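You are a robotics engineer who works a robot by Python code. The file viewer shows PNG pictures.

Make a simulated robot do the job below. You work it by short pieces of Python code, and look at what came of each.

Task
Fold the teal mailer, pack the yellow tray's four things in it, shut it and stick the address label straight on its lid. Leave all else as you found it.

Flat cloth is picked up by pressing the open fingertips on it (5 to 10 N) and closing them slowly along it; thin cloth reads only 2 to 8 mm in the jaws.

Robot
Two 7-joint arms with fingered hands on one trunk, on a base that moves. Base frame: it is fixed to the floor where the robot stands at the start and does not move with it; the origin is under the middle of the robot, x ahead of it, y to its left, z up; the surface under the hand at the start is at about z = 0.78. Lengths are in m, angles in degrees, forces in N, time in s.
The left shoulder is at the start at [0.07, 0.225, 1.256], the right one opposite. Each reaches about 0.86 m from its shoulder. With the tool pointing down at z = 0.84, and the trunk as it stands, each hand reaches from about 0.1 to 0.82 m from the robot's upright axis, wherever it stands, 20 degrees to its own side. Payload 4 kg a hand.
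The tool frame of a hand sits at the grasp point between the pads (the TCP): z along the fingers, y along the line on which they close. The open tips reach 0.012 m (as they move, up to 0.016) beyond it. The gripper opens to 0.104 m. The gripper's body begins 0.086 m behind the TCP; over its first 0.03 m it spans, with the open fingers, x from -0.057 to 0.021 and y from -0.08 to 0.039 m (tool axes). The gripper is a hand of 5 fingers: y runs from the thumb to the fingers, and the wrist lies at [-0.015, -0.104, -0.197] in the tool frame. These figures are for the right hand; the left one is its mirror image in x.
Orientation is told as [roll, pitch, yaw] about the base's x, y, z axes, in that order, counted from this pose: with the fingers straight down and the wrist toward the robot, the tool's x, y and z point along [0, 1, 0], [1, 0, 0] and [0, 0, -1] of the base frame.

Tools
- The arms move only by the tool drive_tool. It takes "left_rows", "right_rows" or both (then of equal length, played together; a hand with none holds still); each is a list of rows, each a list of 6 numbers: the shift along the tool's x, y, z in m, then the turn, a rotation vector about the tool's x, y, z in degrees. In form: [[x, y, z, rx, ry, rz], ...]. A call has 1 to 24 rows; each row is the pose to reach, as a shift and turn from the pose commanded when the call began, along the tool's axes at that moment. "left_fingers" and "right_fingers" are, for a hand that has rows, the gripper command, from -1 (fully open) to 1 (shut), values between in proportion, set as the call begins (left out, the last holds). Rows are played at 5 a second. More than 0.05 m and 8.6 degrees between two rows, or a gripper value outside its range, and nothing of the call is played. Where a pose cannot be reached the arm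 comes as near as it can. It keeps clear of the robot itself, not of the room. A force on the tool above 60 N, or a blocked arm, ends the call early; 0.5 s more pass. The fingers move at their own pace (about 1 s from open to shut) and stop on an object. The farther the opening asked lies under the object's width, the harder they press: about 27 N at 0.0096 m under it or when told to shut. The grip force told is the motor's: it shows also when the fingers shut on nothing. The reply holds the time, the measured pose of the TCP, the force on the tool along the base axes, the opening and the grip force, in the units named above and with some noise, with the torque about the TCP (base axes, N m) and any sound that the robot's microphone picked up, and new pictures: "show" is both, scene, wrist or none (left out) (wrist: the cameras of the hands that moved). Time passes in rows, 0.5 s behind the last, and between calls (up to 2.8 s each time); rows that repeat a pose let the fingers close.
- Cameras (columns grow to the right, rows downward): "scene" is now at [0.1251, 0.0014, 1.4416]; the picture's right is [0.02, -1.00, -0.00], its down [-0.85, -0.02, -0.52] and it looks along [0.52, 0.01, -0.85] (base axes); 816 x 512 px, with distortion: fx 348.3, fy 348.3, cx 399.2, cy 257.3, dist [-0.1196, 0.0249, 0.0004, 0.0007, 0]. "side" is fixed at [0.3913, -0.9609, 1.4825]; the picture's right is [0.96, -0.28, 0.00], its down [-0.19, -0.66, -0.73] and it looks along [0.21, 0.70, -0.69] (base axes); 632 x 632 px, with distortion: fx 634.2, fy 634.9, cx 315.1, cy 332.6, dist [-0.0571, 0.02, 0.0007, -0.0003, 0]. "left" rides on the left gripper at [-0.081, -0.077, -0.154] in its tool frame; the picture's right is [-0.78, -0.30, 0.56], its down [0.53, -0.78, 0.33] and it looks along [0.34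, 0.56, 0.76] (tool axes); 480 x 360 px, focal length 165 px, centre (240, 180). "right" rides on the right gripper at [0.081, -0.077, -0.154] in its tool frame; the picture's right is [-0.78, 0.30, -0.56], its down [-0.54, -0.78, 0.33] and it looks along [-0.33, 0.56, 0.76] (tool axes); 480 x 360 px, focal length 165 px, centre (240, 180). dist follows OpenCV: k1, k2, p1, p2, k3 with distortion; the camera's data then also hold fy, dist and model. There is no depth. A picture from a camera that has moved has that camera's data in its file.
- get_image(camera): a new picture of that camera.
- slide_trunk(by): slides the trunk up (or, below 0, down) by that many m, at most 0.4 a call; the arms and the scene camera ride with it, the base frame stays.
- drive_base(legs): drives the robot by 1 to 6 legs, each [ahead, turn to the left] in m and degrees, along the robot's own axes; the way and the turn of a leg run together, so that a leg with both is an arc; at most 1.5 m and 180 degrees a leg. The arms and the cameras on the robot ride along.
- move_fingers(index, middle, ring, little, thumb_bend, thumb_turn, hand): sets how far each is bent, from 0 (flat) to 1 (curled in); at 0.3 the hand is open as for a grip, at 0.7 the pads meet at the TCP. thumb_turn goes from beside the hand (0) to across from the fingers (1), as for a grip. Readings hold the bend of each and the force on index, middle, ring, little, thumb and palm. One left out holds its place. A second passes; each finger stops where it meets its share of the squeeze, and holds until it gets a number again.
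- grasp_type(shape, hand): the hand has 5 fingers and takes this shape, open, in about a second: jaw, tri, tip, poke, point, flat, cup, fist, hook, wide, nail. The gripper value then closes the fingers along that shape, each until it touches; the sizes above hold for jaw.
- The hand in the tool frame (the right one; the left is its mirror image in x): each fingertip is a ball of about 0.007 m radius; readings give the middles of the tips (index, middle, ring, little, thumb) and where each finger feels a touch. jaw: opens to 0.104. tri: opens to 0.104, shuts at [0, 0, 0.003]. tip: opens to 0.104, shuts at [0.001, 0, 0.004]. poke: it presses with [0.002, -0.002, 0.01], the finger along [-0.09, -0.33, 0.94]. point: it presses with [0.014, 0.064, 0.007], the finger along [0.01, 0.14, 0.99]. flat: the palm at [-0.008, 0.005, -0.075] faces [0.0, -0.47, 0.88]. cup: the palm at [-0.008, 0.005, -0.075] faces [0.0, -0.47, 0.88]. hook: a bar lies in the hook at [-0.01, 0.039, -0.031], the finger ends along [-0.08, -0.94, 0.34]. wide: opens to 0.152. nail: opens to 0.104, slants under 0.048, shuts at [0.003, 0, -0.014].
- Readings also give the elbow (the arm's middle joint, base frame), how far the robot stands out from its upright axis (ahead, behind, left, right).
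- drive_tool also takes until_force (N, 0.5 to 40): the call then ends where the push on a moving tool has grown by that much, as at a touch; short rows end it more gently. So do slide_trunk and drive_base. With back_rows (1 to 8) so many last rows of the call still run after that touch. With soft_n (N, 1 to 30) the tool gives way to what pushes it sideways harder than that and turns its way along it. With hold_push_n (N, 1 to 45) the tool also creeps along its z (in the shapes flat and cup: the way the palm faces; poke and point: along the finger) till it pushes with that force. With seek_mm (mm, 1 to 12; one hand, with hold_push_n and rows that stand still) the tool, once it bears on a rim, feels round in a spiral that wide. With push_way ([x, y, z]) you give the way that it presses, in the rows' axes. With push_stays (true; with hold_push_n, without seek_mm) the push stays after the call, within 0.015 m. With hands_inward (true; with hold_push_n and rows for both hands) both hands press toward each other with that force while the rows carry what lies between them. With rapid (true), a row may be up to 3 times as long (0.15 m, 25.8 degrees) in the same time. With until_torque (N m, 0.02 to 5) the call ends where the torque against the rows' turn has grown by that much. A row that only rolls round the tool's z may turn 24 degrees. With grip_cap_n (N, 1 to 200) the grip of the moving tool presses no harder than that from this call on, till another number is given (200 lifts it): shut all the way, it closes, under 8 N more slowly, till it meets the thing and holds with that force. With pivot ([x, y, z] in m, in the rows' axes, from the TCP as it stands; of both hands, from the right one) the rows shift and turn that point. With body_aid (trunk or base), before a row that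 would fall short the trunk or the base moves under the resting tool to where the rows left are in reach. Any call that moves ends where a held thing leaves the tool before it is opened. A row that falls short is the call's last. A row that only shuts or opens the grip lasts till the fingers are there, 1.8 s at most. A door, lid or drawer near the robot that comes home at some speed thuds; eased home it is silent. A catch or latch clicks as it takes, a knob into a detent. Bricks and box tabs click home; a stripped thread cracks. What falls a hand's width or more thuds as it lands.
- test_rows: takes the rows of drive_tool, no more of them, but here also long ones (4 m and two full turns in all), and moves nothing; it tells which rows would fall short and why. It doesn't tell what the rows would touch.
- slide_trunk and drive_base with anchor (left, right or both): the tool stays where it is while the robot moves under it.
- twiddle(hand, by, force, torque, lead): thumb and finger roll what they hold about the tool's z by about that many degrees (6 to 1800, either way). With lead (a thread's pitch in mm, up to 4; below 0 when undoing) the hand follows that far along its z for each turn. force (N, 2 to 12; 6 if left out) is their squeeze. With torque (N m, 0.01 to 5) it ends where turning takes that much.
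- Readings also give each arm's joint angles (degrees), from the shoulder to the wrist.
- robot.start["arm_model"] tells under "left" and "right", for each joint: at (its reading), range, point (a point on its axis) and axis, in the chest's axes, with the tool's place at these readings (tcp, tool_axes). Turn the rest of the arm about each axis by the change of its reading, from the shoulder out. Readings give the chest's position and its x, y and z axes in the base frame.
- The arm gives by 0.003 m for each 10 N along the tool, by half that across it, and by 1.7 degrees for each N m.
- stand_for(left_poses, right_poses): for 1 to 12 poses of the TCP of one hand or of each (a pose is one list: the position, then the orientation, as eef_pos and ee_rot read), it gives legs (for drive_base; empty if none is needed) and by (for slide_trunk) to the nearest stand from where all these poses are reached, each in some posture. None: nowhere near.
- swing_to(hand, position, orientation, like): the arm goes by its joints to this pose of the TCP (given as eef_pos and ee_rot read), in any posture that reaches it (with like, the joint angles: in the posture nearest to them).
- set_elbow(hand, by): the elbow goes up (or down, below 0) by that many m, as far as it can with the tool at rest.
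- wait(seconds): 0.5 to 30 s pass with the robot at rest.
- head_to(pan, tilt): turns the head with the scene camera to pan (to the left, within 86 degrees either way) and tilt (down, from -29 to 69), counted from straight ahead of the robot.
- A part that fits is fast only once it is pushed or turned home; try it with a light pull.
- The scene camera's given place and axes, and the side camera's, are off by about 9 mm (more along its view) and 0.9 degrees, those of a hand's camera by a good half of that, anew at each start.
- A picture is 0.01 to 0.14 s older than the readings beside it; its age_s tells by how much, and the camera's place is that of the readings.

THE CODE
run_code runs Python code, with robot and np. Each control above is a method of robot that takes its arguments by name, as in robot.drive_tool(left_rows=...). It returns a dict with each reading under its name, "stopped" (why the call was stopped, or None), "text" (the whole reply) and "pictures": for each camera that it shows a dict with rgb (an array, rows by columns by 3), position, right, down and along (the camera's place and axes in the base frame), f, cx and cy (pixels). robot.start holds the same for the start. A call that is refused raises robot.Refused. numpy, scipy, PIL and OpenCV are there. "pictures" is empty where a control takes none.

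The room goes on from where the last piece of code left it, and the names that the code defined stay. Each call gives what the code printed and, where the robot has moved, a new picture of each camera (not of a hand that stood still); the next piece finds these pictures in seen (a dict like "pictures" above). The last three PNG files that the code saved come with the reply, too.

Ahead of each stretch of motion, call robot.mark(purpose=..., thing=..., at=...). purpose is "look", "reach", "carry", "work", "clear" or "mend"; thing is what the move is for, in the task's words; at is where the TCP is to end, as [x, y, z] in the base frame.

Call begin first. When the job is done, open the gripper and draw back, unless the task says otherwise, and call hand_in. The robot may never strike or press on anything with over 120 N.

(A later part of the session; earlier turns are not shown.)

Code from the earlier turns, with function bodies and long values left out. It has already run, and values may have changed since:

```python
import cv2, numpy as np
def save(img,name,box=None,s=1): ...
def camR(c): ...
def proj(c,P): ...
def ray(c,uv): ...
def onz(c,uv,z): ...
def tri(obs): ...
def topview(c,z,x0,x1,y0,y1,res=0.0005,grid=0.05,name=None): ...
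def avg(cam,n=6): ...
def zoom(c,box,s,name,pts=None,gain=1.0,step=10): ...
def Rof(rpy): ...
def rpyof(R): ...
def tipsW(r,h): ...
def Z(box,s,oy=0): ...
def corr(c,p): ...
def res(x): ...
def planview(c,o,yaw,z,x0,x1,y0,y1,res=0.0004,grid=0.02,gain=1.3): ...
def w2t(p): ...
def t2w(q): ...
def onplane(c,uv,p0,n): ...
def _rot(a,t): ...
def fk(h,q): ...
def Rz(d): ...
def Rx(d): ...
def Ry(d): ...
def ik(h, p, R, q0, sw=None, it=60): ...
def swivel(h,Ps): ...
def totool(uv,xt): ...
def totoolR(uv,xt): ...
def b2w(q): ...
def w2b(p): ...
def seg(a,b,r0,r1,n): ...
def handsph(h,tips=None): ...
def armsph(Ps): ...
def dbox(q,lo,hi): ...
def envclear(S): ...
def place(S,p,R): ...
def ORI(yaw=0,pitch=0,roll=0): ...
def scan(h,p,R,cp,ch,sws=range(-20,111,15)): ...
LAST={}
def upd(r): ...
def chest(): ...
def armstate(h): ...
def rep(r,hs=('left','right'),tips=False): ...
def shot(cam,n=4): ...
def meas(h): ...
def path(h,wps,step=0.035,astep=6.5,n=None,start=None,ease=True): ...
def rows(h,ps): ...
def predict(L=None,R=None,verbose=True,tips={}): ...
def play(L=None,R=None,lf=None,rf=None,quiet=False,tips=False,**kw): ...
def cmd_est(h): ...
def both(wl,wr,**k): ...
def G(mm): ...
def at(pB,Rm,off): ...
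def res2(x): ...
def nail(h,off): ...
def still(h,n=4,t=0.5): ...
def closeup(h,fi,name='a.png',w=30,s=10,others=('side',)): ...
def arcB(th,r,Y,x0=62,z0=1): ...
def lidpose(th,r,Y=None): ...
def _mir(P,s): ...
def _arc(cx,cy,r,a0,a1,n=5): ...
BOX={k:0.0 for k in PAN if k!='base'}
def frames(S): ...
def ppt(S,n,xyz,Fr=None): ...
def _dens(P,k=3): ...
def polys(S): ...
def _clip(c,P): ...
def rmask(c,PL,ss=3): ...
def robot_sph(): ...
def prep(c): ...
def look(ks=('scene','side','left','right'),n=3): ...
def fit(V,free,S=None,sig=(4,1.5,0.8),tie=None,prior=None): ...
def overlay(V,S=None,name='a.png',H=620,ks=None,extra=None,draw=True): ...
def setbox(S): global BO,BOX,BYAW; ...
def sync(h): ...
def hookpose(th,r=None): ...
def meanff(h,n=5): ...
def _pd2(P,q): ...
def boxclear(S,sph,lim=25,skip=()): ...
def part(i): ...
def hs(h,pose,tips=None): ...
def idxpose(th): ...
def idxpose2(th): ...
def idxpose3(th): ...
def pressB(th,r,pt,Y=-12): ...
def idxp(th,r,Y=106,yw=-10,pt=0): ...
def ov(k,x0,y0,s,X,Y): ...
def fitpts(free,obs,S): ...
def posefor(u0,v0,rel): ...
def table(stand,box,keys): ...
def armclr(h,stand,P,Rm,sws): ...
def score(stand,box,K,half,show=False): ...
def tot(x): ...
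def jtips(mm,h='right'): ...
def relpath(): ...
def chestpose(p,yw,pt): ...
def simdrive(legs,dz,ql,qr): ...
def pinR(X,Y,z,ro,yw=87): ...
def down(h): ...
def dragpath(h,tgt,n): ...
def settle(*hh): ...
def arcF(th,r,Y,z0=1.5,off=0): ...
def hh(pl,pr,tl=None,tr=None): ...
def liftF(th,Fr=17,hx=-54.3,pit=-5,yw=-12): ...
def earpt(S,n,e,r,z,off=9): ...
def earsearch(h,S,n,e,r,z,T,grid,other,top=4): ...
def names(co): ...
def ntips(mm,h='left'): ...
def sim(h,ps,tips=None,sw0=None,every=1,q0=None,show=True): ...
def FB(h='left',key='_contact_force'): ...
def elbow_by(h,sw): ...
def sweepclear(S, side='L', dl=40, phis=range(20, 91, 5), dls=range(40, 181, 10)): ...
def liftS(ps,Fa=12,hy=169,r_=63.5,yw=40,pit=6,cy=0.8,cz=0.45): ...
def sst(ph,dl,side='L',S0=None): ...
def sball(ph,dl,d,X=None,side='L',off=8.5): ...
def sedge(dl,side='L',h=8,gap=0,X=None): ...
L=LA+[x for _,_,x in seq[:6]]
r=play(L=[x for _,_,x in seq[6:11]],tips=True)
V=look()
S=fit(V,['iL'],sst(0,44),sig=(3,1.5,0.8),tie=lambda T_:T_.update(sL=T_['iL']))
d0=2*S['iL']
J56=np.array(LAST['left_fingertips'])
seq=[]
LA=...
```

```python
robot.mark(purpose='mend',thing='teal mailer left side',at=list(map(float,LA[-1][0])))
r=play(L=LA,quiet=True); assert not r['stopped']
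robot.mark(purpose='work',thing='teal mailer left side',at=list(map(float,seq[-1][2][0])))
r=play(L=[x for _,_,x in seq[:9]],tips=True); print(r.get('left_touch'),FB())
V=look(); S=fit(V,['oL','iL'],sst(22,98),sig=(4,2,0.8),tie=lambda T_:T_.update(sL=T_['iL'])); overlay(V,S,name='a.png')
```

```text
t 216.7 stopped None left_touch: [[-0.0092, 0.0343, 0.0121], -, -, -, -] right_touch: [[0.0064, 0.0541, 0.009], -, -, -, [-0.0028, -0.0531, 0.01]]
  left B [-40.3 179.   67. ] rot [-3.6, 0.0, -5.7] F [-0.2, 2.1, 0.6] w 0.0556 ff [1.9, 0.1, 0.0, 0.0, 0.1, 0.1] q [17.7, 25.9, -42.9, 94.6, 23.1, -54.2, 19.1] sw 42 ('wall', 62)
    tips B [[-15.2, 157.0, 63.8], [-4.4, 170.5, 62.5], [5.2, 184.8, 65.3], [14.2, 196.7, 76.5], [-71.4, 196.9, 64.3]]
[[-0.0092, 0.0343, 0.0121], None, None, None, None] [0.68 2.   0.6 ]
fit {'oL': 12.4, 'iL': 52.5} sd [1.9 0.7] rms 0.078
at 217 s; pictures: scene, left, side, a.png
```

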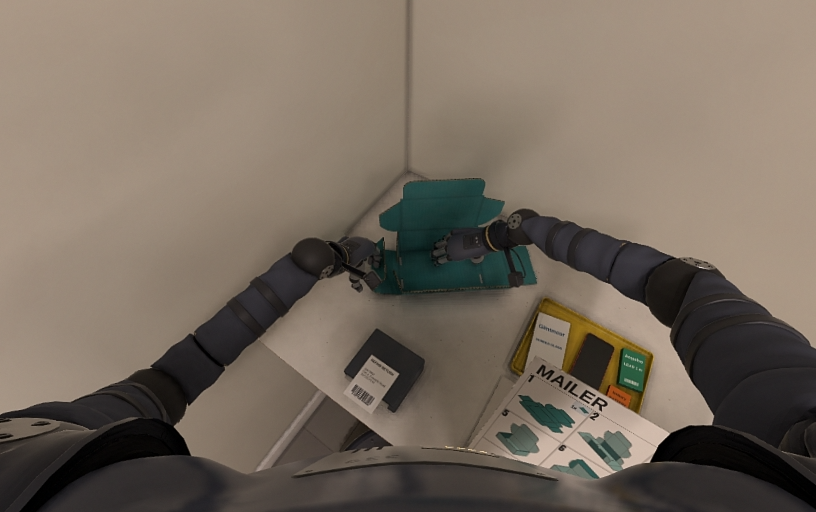

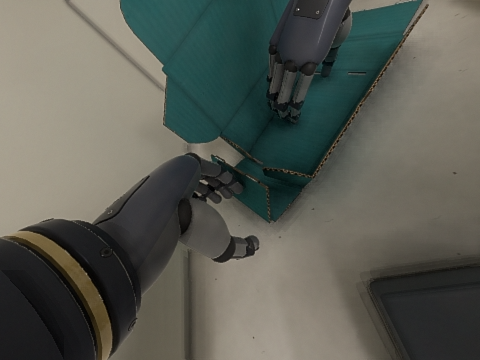

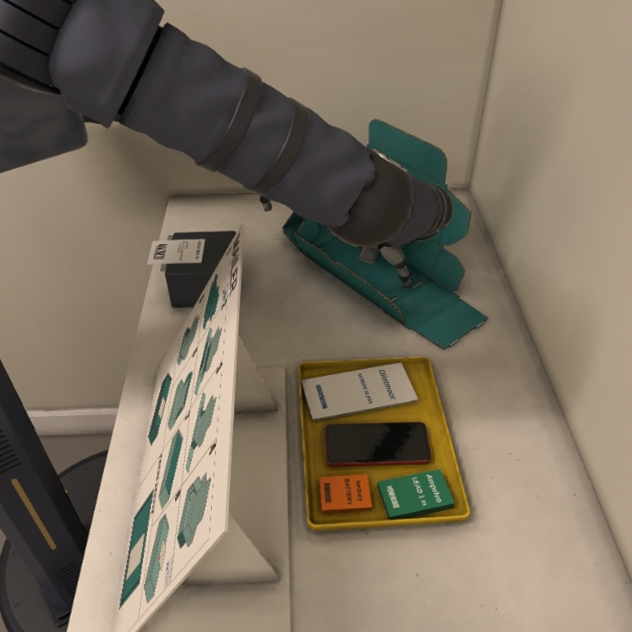

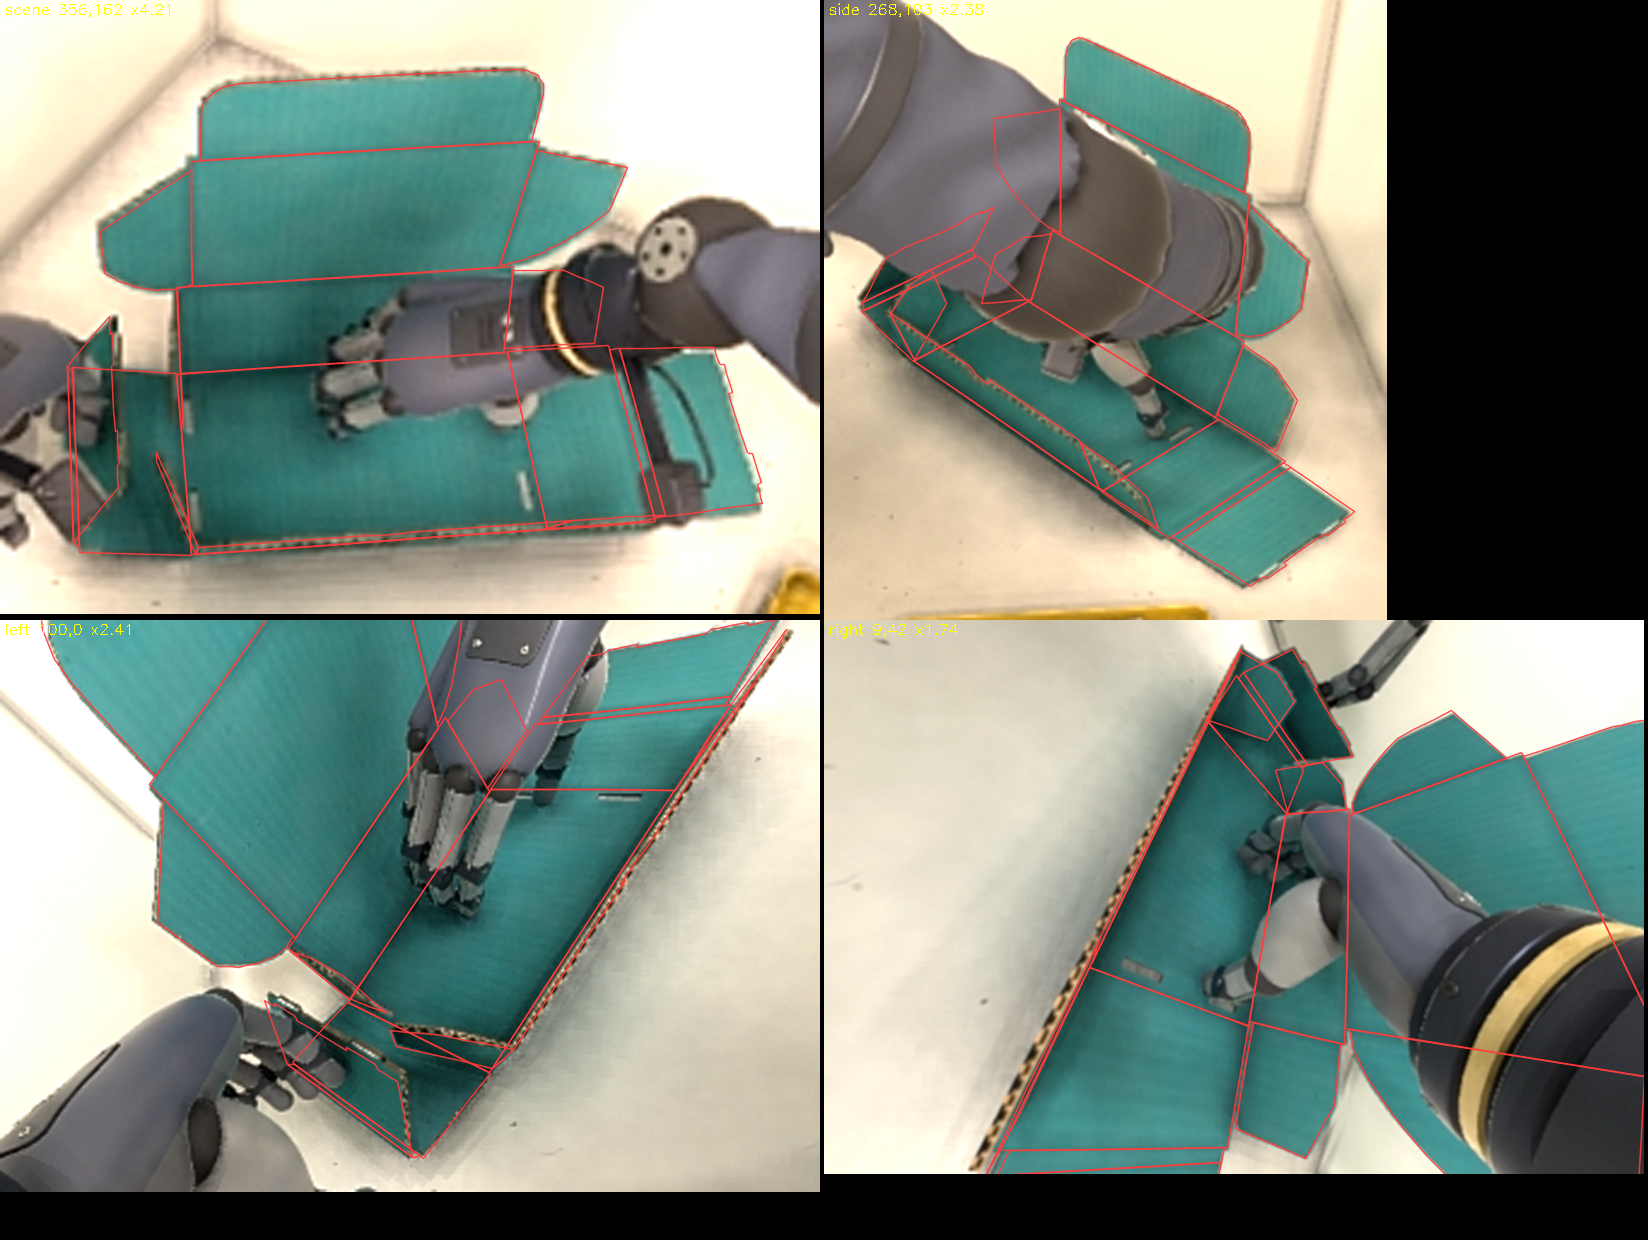

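```python
Xs=-14
for dd in (40,43,46): print(np.round(sball(12.4,105,dd,off=9.5),1))
seq=[]
for i,(ph,d) in enumerate(((20,42),(29,41),(38,40),(47,39),(56,38))):
    seq.append((ph,105,at(sball(ph,105,d,off=9.5),ORI(-29.2-7.3*(i+1),-1.0*i,-2+0.4*i),J56[0])))
for ph,dl,x in seq: print(ph,np.round(w2b(x[0]+x[1]@J56[0])),boxclear(sst(ph,dl),hs('left',x,J56),lim=10))
o=sim('left',[x for _,_,x in seq],J56,every=2)
r=play(L=[x for _,_,x in seq],tips=True); print(r.get('left_touch'),FB())
V=look(); S=fit(V,['oL','iL'],sst(54,105),sig=(4,2,0.8),tie=lambda T_:T_.update(sL=T_['iL'])); overlay(V,S,name='a.png')
```

```text
[-14.  157.8  61. ]
[-14.  156.4  63.7]
[-14.  155.   66.3]
20 [-14. 148.  69.] {'iL': (2, 'idxtip')}
29 [-14. 138.  75.] {'iL': (1, 'idxtip')}
38 [-14. 127.  79.] {'iL': (1, 'idxtip')}
47 [-14. 115.  81.] {'iL': (2, 'idxtip')}
56 [-14. 103.  82.] {'iL': (2, 'idxtip')}
   0 [-39. 174.  73.] e0.000 q [21, 27, -45, 94, 28, -53, 13] sw45 arm ('wall', 50) hand ('wall', 86)
   2 [-32. 158.  81.] e0.000 q [27, 29, -51, 90, 43, -49, -5] sw51 arm ('wall', 29) hand ('wall', 74)
   4 [-23. 138.  83.] e0.000 q [33, 28, -55, 83, 60, -46, -26] sw55 arm ('wall', 19) hand ('wall', 58)
t 218.3 stopped None right_touch: [[0.0057, 0.0542, 0.0099], -, -, -, [-0.0033, -0.053, 0.0101]]
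  left B [-24.2 136.9  84.5] rot [-0.8, -4.4, -41.9] F [-0.2, -0.2, 0.2] w 0.0563 ff [0.0, 0.0, 0.1, 0.0, 0.0, 0.0] q [32.9, 27.7, -54.4, 83.0, 61.0, -46.9, -27.7] sw 55 ('wall', 20)
    tips B [[-16.0, 101.5, 83.0], [0.1, 108.8, 83.3], [16.1, 114.9, 87.0], [29.4, 119.7, 99.0], [-38.4, 169.5, 79.1]]
None [-0.26 -0.1   0.2 ]
fit {'oL': 2.1, 'iL': 58.9} sd [0.9 0.3] rms 0.136
at 218 s; pictures: scene, left, side, a.png
```

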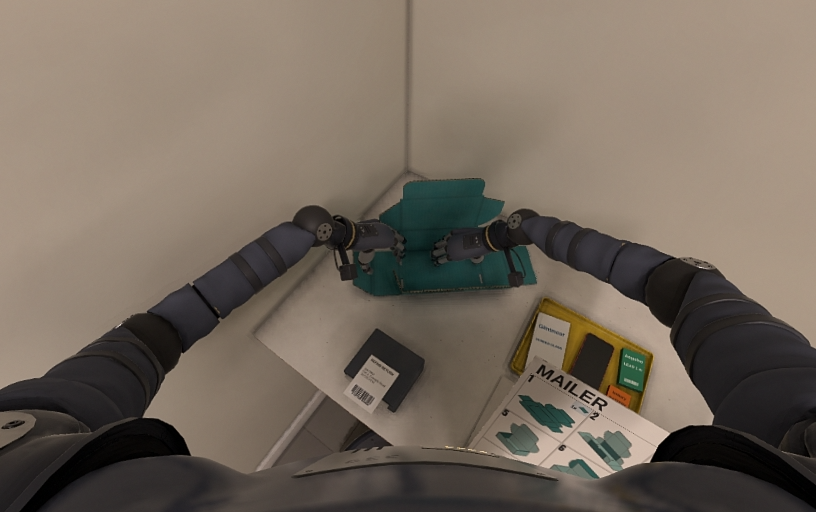

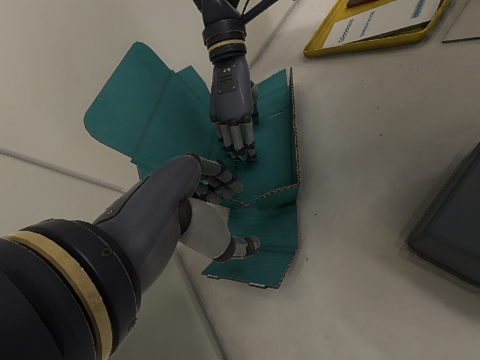

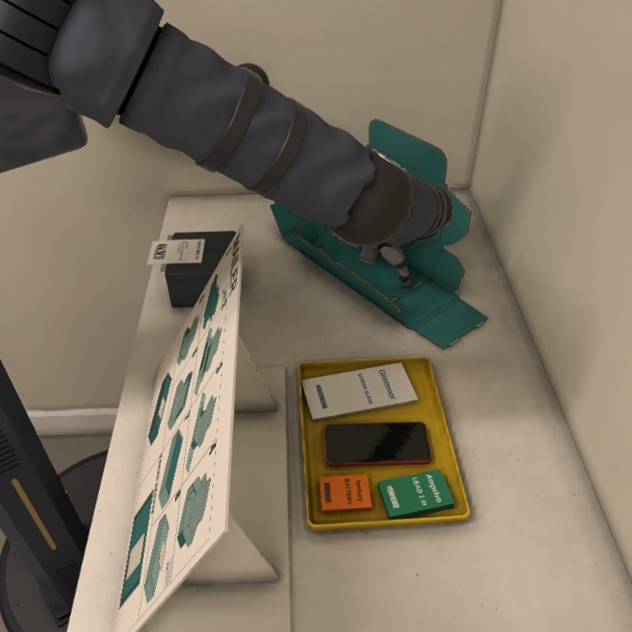

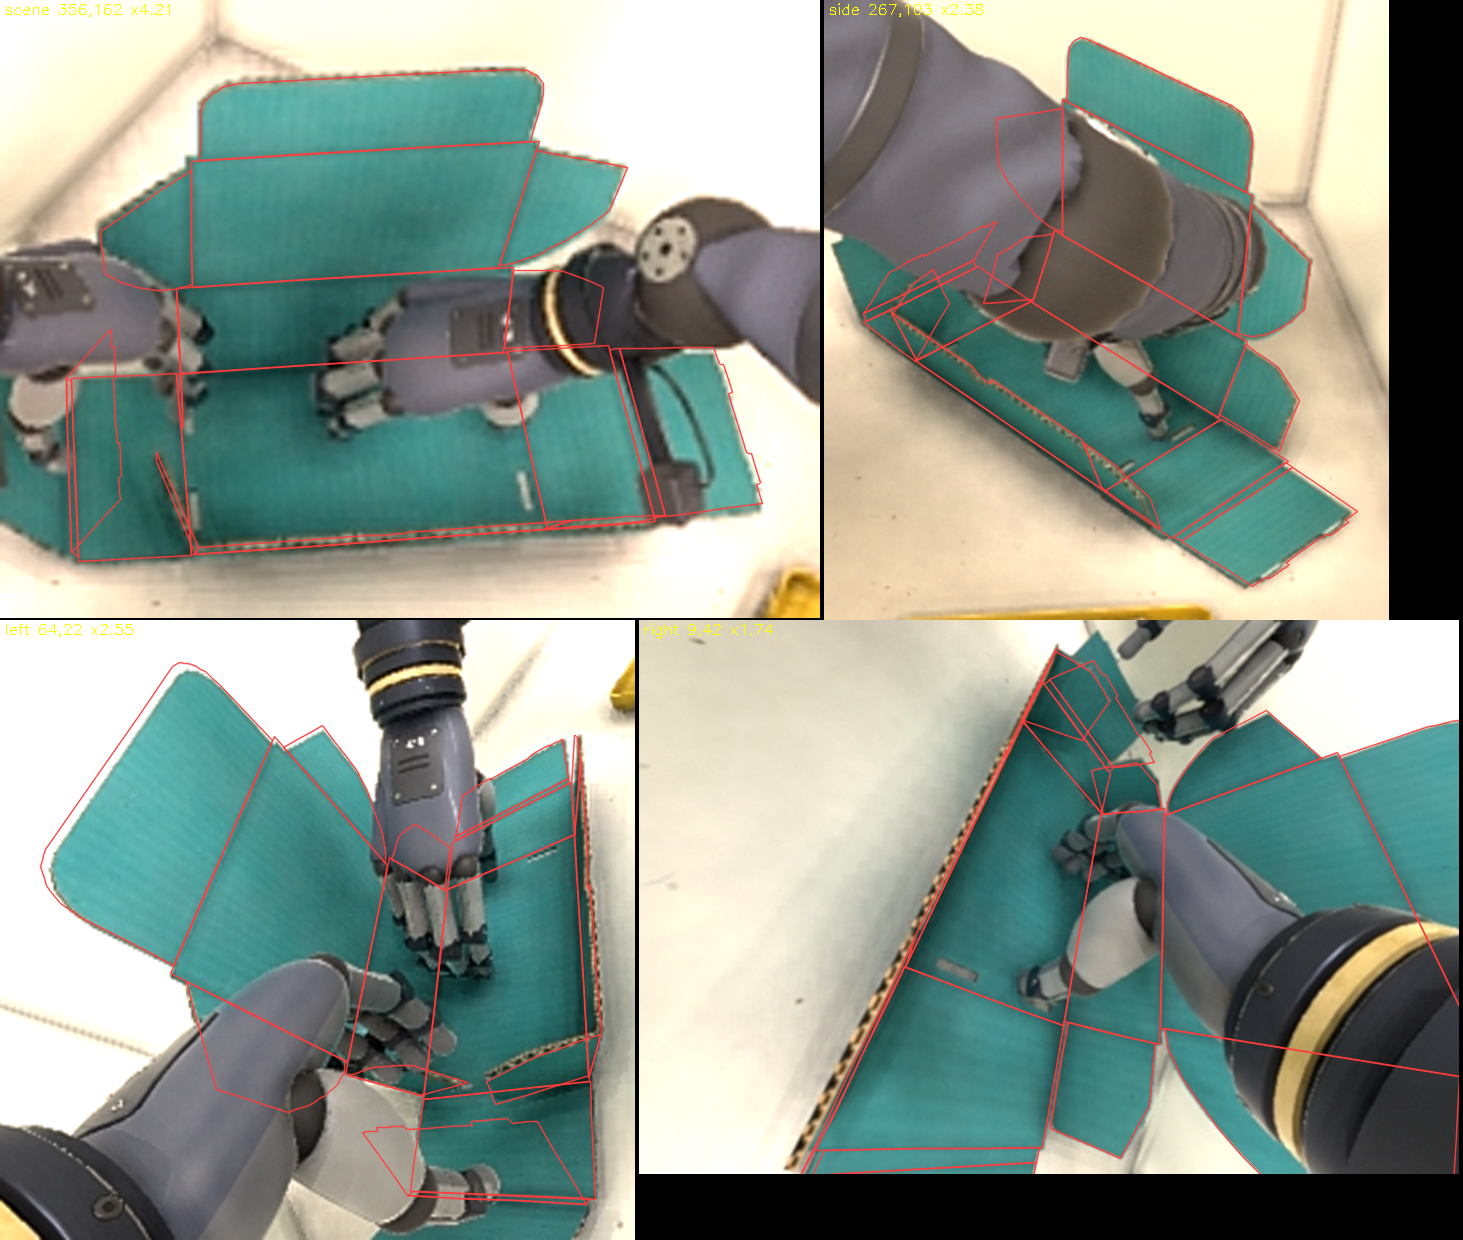

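```python
S=fit(V,['x','y','yaw','B','lid','fL','oL','iL'],sst(4,52),sig=(3,1.5,0.8),tie=lambda T_:T_.update(sL=T_['iL'])); overlay(V,S,name='a.png',H=500)
d0=2*S['iL']; p0=S['oL']; print([sweepclear(S,dl=d) for d in (int(d0),70,90)])
```

```text
fit {'x': 741.0, 'y': -100.6, 'yaw': 24.1, 'B': 67.4, 'lid': 27.9, 'fL': 24.1, 'oL': 2.3, 'iL': 24.8} sd [0.1 0.1 0.  0.1 0.1 1.2 0.4 0.5] rms 0.086
[(3, 50, 49), (5, 40, 70), (10, 35, 90)]
at 218 s; pictures: a.png
```

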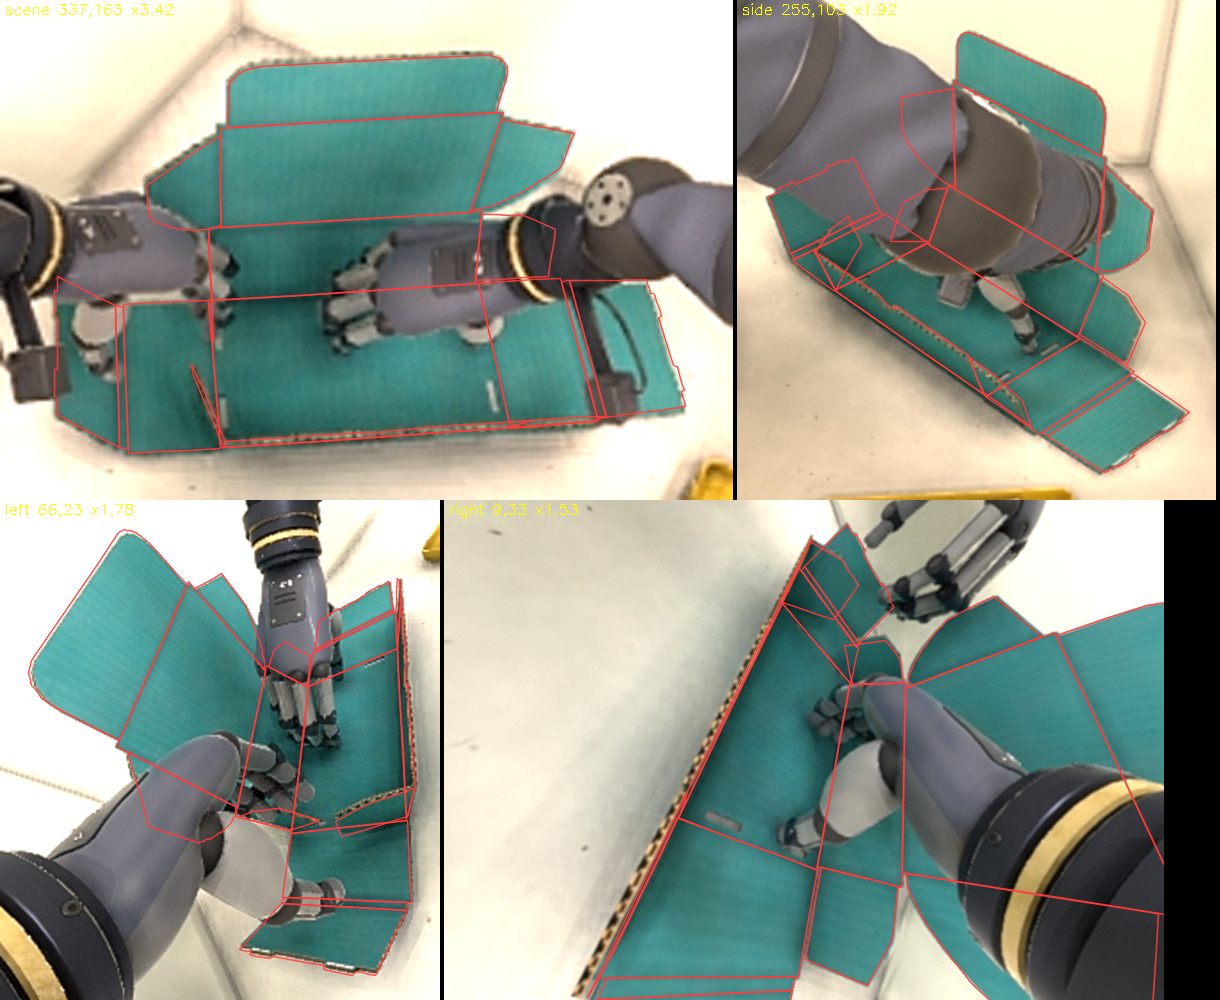

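```python
setbox(dict(S,B=69,lid=25.5)); Xs=-12
wp=[at([35,116,104],ORI(-42,0,0),J56[0]),at([84,128,112],ORI(-24,0,0),J56[0]),at([58,150,108],ORI(-12,0,-2),J56[0]),at([2,215,88],ORI(4,0,-9),J56[0]),at([-12,224,55],ORI(8,0,-12),J56[0]),at([-12,221,14],ORI(8,0,-12),J56[0])]
LA=path('left',wp,step=0.03,astep=8)
for x in LA: print(np.round(w2b(x[0]+x[1]@J56[0])),boxclear(BOX,hs('left',x,J56),lim=8))
o=sim('left',LA,J56,every=2)
```

```text
[ -5. 105.  88.] {'fL': (6, 'lit')}
[  6. 108.  94.] {'fL': (-3, 'lit')}
[ 18. 111.  99.] {'fL': (-7, 'lit')}
[ 32. 115. 103.] {'fL': (-8, 'ring')}
[ 52. 120. 108.] {'fL': (-7, 'midtip')}
[ 76. 124. 111.] {'fL': (2, 'idxtip')}
[ 83. 131. 112.] {}
[ 62. 146. 109.] {'fL': (0, 'idxtip')}
[ 42. 166. 105.] {}
[ 22. 192.  99.] {}
[  6. 212.  91.] {}
[ -6. 220.  76.] {}
[-12. 224.  54.] {'iL': (7, 'idxtip')}
[-12. 223.  34.] {'iL': (8, 'idx')}
[-12. 221.  14.] {'iL': (8, 'idx')}
   0 [-18. 139.  90.] e0.000 q [33, 27, -54, 84, 54, -48, -18] sw53 arm ('wall', 22) hand ('wall', 63)
   2 [ -1. 142. 102.] e0.000 q [33, 25, -52, 86, 42, -52, -2] sw50 arm ('wall', 29) hand ('wall', 73)
   4 [ 27. 145. 111.] e0.000 q [33, 22, -49, 84, 31, -57, 12] sw45 arm ('wall', 41) hand ('wall', 69)
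   6 [ 52. 149. 115.] e0.000 q [33, 17, -46, 81, 19, -61, 26] sw40 arm ('wall', 58) hand ('wall', 47)
   8 [  8. 177. 108.] e0.000 q [23, 20, -42, 93, 9, -66, 42] sw36 arm ('wall', 70) hand ('wall', 48)
   10 [-30. 216.  94.] e0.000 q [13, 25, -37, 101, 5, -66, 53] sw36 arm ('wall', 79) hand ('wall', 38)
   12 [-48. 226.  56.] e0.000 q [7, 24, -35, 99, 0, -59, 59] sw34 arm ('wall', 99) hand ('wall', 41)
   14 [-48. 223.  16.] e0.000 q [6, 22, -36, 92, -3, -53, 60] sw33 arm ('wall', 110) hand ('wall', 43)
at 218 s; pictures: none, as the robot has not moved
```

```python
robot.mark(purpose='mend',thing='teal mailer left side',at=list(map(float,LA[-1][0])))
r=play(L=LA,tips=True); print(r.get('left_touch'),FB())
V=look(); S=fit(V,['x','y','yaw','B','lid','fL'],dict(BOX,lid=20,fL=18),sig=(4,2,0.8)); overlay(V,S,name='a.png',H=500); print([sweepclear(S,dl=d) for d in (50,70,90)])
```

```text
t 221.8 stopped None left_touch: [-, [0.015, 0.0342, 0.0119], [0.0317, 0.0351, 0.0079], -, -] right_touch: [[0.0059, 0.0539, 0.0096], -, -, -, [-0.0028, -0.0536, 0.01]]
  left B [-48.6 220.6  15.5] rot [-12.3, 0.2, 31.4] F [0.5, -0.5, 2.4] w 0.0563 ff [0.0, 0.9, 0.6, 0.1, 0.0, 0.0] q [6.2, 21.7, -35.6, 91.7, -2.0, -52.2, 59.2] sw 33 ('wall', 111)
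    tips B [[-12.4, 217.6, 12.6], [-14.8, 234.8, 9.3], [-15.9, 252.2, 9.5], [-16.0, 268.6, 18.4], [-84.2, 215.7, 12.9]]
[None, [0.015, 0.0342, 0.0119], [0.0317, 0.0351, 0.0079], None, None] [ 0.25 -0.66  2.4 ]
fit {'x': 740.6, 'y': -101.2, 'yaw': 24.3, 'B': 66.3, 'lid': 18.0, 'fL': 15.9} sd [0.1 0.1 0.  0.1 0.1 0.8] rms 0.094
[(21, 50, 50), (21, 40, 70), (22, 35, 90)]
at 222 s; pictures: scene, left, side, a.png
```

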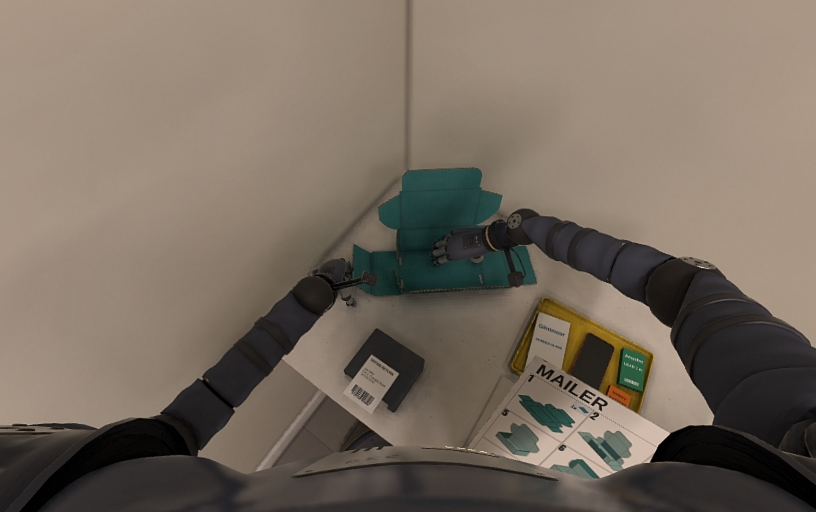

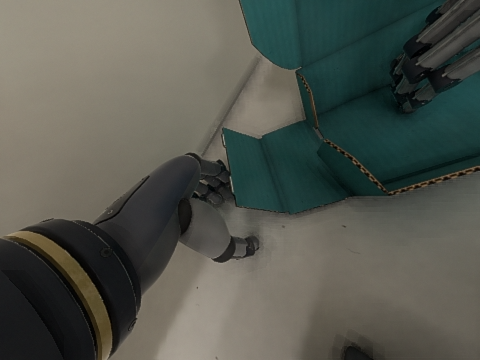

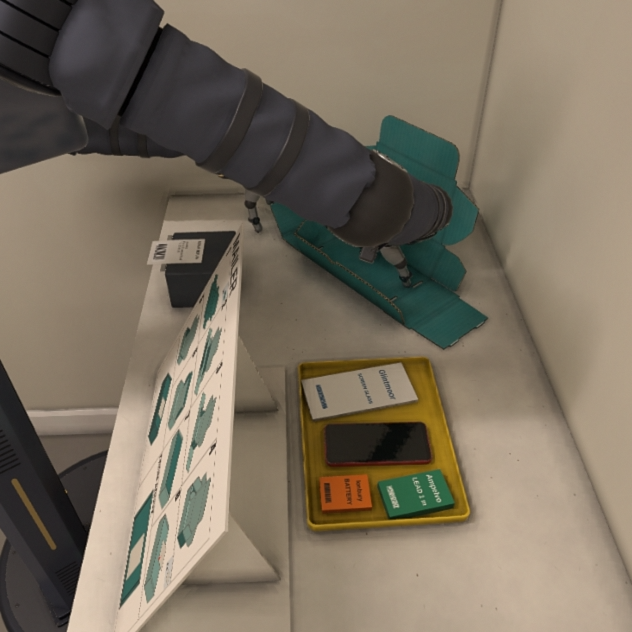

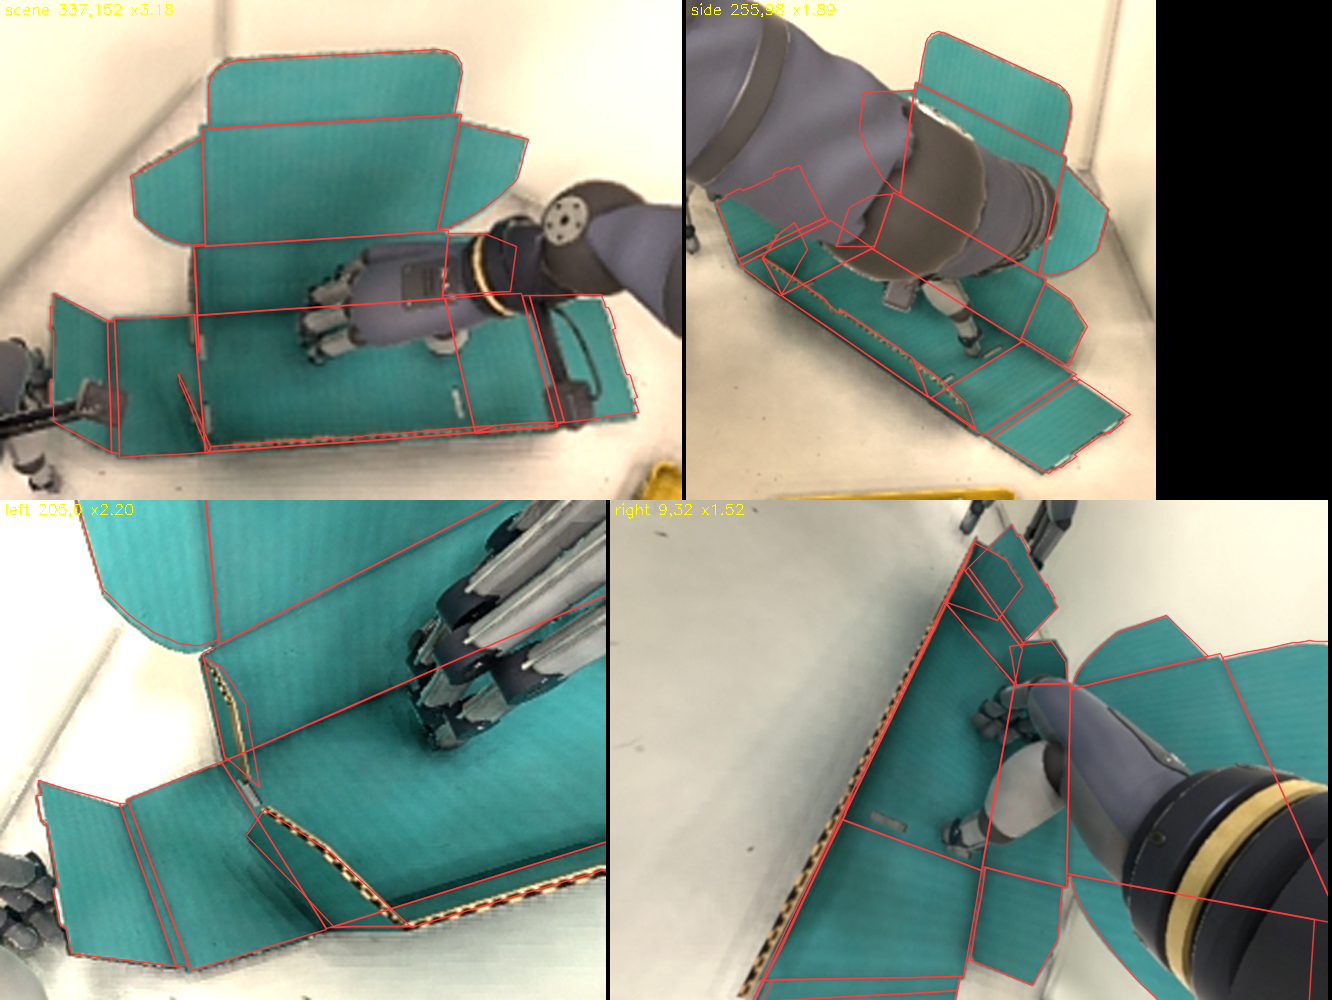

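```python
setbox(S)
def strip_ball(ph,side='L',X=None,inter=0):
    sg=1 if side=='L' else -1; S_=sst(ph,max(55,88-ph),side)
    c1=w2b(ppt(S_,'s'+side,[0,sg*166.5])[0]); c2=w2b(ppt(S_,'s'+side,[0,sg*173])[0])
    z=np.interp(ph,[20,60],[c2[2]+4.5,c1[2]-4])
    return np.array([Xs if X is None else X,sg*(max(sg*c1[1],sg*c2[1])+8.5-inter),z])
LB=[at([-12,207,14.5],ORI(8,0,-11),J56[0]),at([-12,193,14],ORI(8,0,-10),J56[0]),at([-12,183,13.5],ORI(8,0,-9),J56[0])]
phs=(2.5,6,11,18,26,35,45,56,67,78,88,95)
yws=(8,8,8,6,2,-4,-11,-18,-25,-32,-39,-45)
LC=[at(strip_ball(ph,inter=np.interp(ph,[20,40],[2.5,0])),ORI(yw,0,np.interp(ph,[10,60],[-9,-2])),J56[0]) for ph,yw in zip(phs,yws)]
for ph,x in zip(phs,LC): print(ph,np.round(w2b(x[0]+x[1]@J56[0])),np.round(w2b(x[0]+x[1]@J56[4])),boxclear(sst(ph,max(55,88-ph)),hs('left',x,J56),lim=8))
o=sim('left',LB+LC,J56,every=3)
robot.mark(purpose='work',thing='teal mailer left side',at=list(map(float,LC[-1][0])))
r=play(L=LB+LC[:7],tips=True); print(r.get('left_touch'),FB())
V=look(); S=fit(V,['oL','iL'],sst(44,60),sig=(4,2,0.8),tie=lambda T_:T_.update(sL=T_['iL'])); overlay(V,S,name='a.png',H=500)
```

```text
2.5 [-12. 177.  13.] [-83. 173.  13.] {'oL': (6, 'idxtip'), 'sL': (-1, 'idxtip'), 'iL': (-2, 'idx')}
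6 [-12. 177.  17.] [-83. 173.  17.] {'oL': (6, 'idxtip'), 'sL': (-1, 'idxtip'), 'iL': (-2, 'idx')}
11 [-12. 176.  23.] [-83. 172.  23.] {'oL': (6, 'idxtip'), 'sL': (-1, 'idxtip'), 'iL': (-2, 'idx')}
18 [-12. 173.  31.] [-84. 172.  31.] {'oL': (6, 'idxtip'), 'sL': (-1, 'idxtip'), 'iL': (-3, 'idx')}
26 [-12. 170.  37.] [-83. 174.  38.] {'oL': (5, 'idxtip'), 'sL': (-1, 'idxtip'), 'iL': (-4, 'idx')}
35 [-12. 166.  43.] [-83. 177.  43.] {'oL': (4, 'idxtip'), 'sL': (0, 'idxtip'), 'iL': (-3, 'idx')}
45 [-12. 158.  48.] [-81. 178.  49.] {'oL': (3, 'idxtip'), 'sL': (1, 'idx'), 'iL': (0, 'idx')}
56 [-12. 148.  52.] [-78. 175.  53.] {'oL': (2, 'idxtip'), 'sL': (-1, 'idx'), 'iL': (-1, 'idx')}
67 [-12. 136.  56.] [-74. 172.  57.] {'oL': (0, 'idx'), 'sL': (-1, 'idx'), 'iL': (-1, 'idx')}
78 [-12. 124.  60.] [-69. 167.  61.] {'eFL': (8, 'idxtip'), 'oL': (0, 'idx'), 'sL': (-1, 'idx'), 'iL': (0, 'idx')}
88 [-12. 113.  61.] [-64. 163.  62.] {'oL': (0, 'idx'), 'sL': (-1, 'idx'), 'iL': (0, 'idx')}
95 [-12. 105.  61.] [-58. 160.  62.] {'oL': (0, 'idx'), 'sL': (-1, 'idx'), 'iL': (1, 'idx')}
   0 [-48. 208.  17.] e0.000 q [7, 19, -36, 92, -5, -55, 60] sw29 arm ('disp', 109) hand ('wall', 56)
   3 [-48. 178.  16.] e0.000 q [8, 15, -38, 89, -10, -58, 61] sw24 arm ('disp', 98) hand ('disp', 69)
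   6 [-48. 176.  34.] e0.000 q [9, 15, -39, 92, -8, -62, 58] sw25 arm ('disp', 116) hand ('disp', 75)
   9 [-46. 171.  51.] e0.000 q [14, 21, -44, 94, 4, -59, 43] sw35 arm ('wall', 92) hand ('disp', 82)
   12 [-39. 148.  63.] e0.000 q [23, 25, -51, 92, 21, -53, 24] sw45 arm ('wall', 56) hand ('disp', 92)
   14 [-33. 135.  65.] e0.000 q [29, 26, -56, 87, 35, -49, 9] sw51 arm ('wall', 37) hand ('wall', 102)
t 224.2 stopped None left_touch: [[-0.0108, 0.0375, 0.0056], -, -, -, -] right_touch: [[0.007, 0.0529, 0.0098], -, -, -, [-0.0038, -0.053, 0.0098]]
  left B [-46.  174.2  53.4] rot [-4.2, -0.5, 13.8] F [-0.9, 8.0, 4.7] w 0.0557 ff [8.4, 0.0, 0.1, 0.1, 0.0, 0.0] q [13.5, 21.1, -42.7, 95.3, 3.4, -59.4, 43.2] sw 34 ('wall', 94)
    tips B [[-13.8, 161.8, 51.9], [-9.3, 178.2, 49.1], [-5.0, 194.9, 51.8], [-0.5, 209.2, 62.8], [-81.2, 180.8, 50.4]]
[[-0.0108, 0.0375, 0.0056], None, None, None, None] [2.48 7.66 4.7 ]
fit {'oL': 39.7, 'iL': 33.0} sd [0.5 0.4] rms 0.099
at 224 s; pictures: scene, left, side, a.png
```

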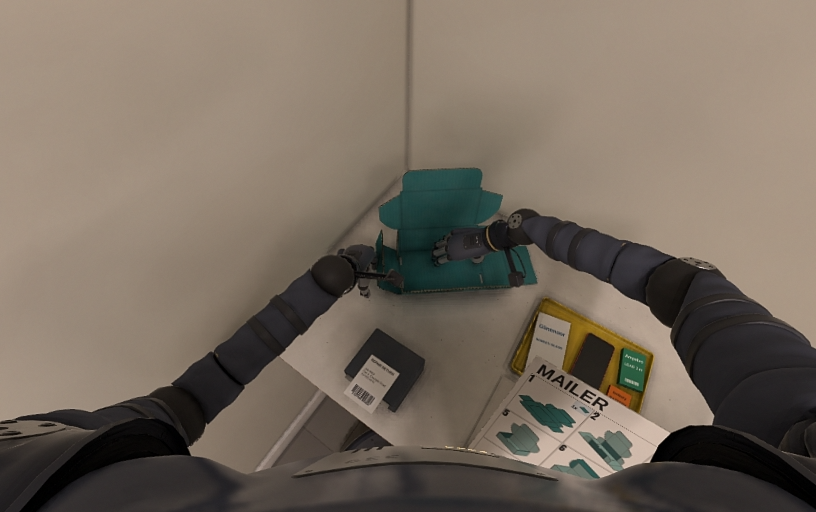

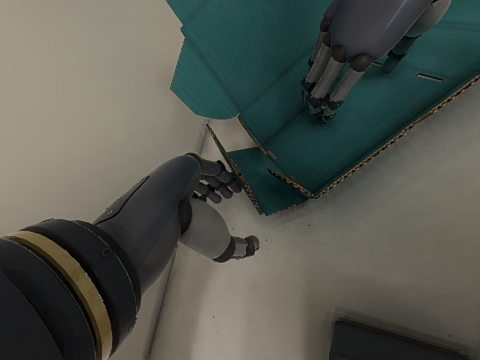

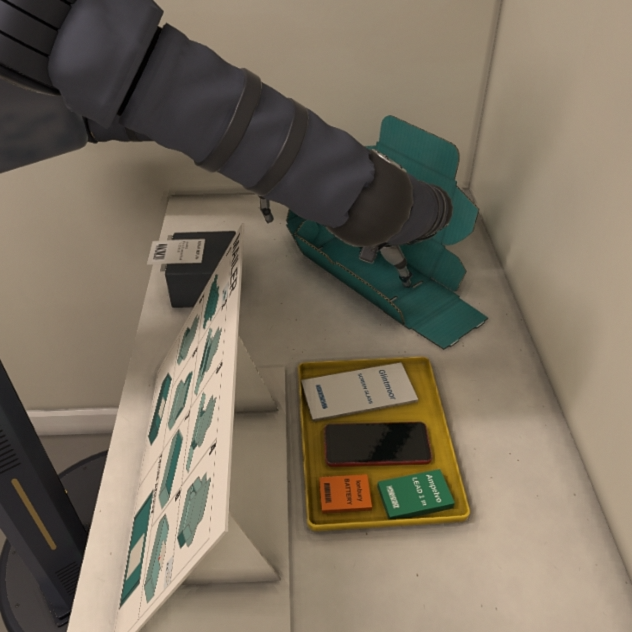

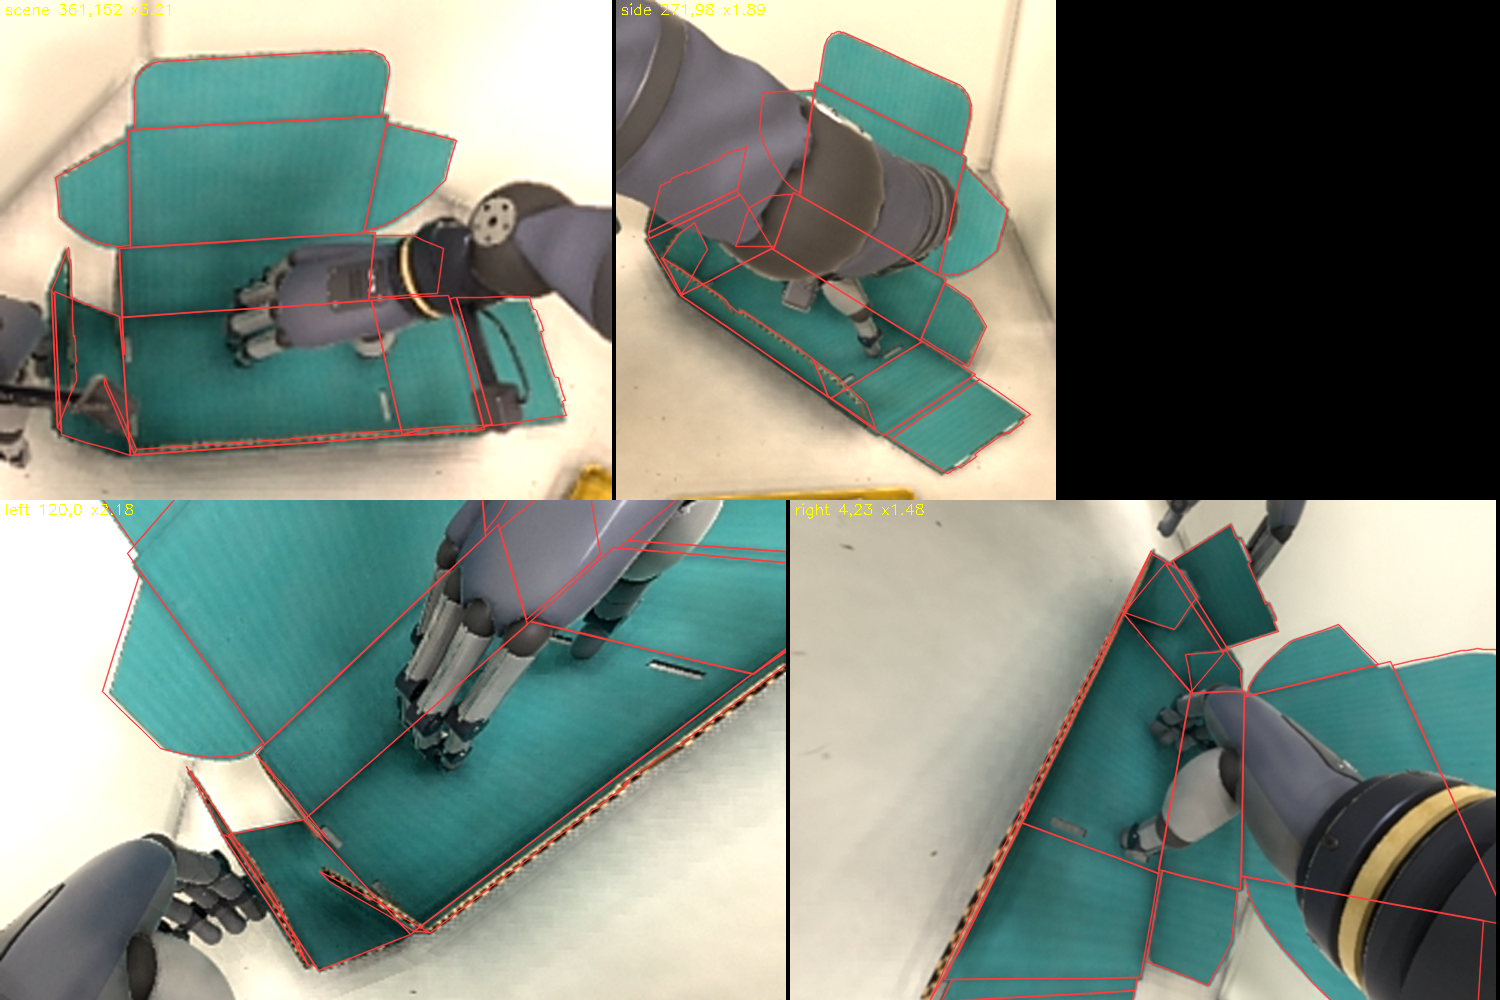

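```python
def corner_ball(ph,side='L',X=None,dl=62):
    sg=1 if side=='L' else -1; c2=w2b(ppt(sst(ph,dl,side),'s'+side,[0,sg*173])[0]); t=np.radians(ph)
    return np.array([Xs if X is None else X,c2[1]+sg*(8.0-1.0*np.cos(t)),c2[2]+1.8-1.0*np.sin(t)])
phs=(48,57,66,75,84,91,95); yws=(-16,-22,-28,-34,-40,-45,-48)
LC=[at(corner_ball(ph),ORI(yw,0,-2),J56[0]) for ph,yw in zip(phs,yws)]
for ph,x in zip(phs,LC): print(ph,np.round(w2b(x[0]+x[1]@J56[0])),boxclear(sst(ph,62),hs('left',x,J56),lim=8))
o=sim('left',LC,J56,every=3)
r=play(L=LC,tips=True); print(r.get('left_touch'),FB())
V=look(); S=fit(V,['oL','iL'],sst(93,60),sig=(4,2,0.8),tie=lambda T_:T_.update(sL=T_['iL'])); overlay(V,dict(S,eFL=92,eBL=92),name='a.png')
```

```text
48 [-12. 154.  56.] {'oL': (3, 'idxtip'), 'sL': (-1, 'idxtip'), 'iL': (-1, 'idxtip')}
57 [-12. 145.  63.] {'oL': (3, 'idxtip'), 'sL': (0, 'idxtip'), 'iL': (0, 'idxtip')}
66 [-12. 135.  67.] {'oL': (2, 'idxtip'), 'sL': (0, 'idxtip'), 'iL': (0, 'idxtip')}
75 [-12. 125.  70.] {'oL': (1, 'idxtip'), 'sL': (0, 'idxtip'), 'iL': (0, 'idxtip')}
84 [-12. 114.  72.] {'oL': (0, 'idxtip'), 'sL': (-1, 'idxtip'), 'iL': (0, 'idxtip')}
91 [-12. 106.  72.] {'oL': (0, 'idxtip'), 'sL': (-1, 'idxtip'), 'iL': (0, 'idxtip')}
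95 [-12. 101.  71.] {'oL': (-1, 'idxtip'), 'sL': (-1, 'idxtip'), 'iL': (0, 'idxtip')}
   0 [-44. 169.  60.] e0.000 q [16, 22, -45, 96, 6, -60, 38] sw36 arm ('wall', 83) hand ('disp', 84)
   3 [-38. 150.  74.] e0.000 q [23, 25, -50, 93, 23, -55, 21] sw45 arm ('wall', 51) hand ('disp', 94)
   6 [-31. 132.  75.] e0.000 q [30, 26, -55, 88, 38, -50, 5] sw50 arm ('wall', 34) hand ('wall', 99)
t 226.1 stopped None left_touch: [[-0.0095, 0.0392, 0.005], -, -, -, -] right_touch: [[0.0064, 0.054, 0.0094], -, -, -, [-0.003, -0.0524, 0.0102]]
  left B [-32.5 130.6  74.5] rot [-2.2, -0.3, -24.1] F [-0.9, 3.1, 0.5] w 0.0545 ff [3.4, 0.0, 0.1, 0.0, 0.0, 0.1] q [30.3, 26.0, -55.8, 87.7, 38.9, -49.4, 4.2] sw 52 ('wall', 32)
    tips B [[-14.9, 103.0, 71.2], [-1.0, 111.3, 70.5], [12.6, 121.7, 73.7], [24.7, 129.9, 85.3], [-56.2, 157.5, 71.6]]
[[-0.0095, 0.0392, 0.005], None, None, None, None] [0.46 3.2  0.5 ]
fit {'oL': 94.5, 'iL': 29.1} sd [0.4 0.2] rms 0.123
at 226 s; pictures: scene, left, side, a.png
```

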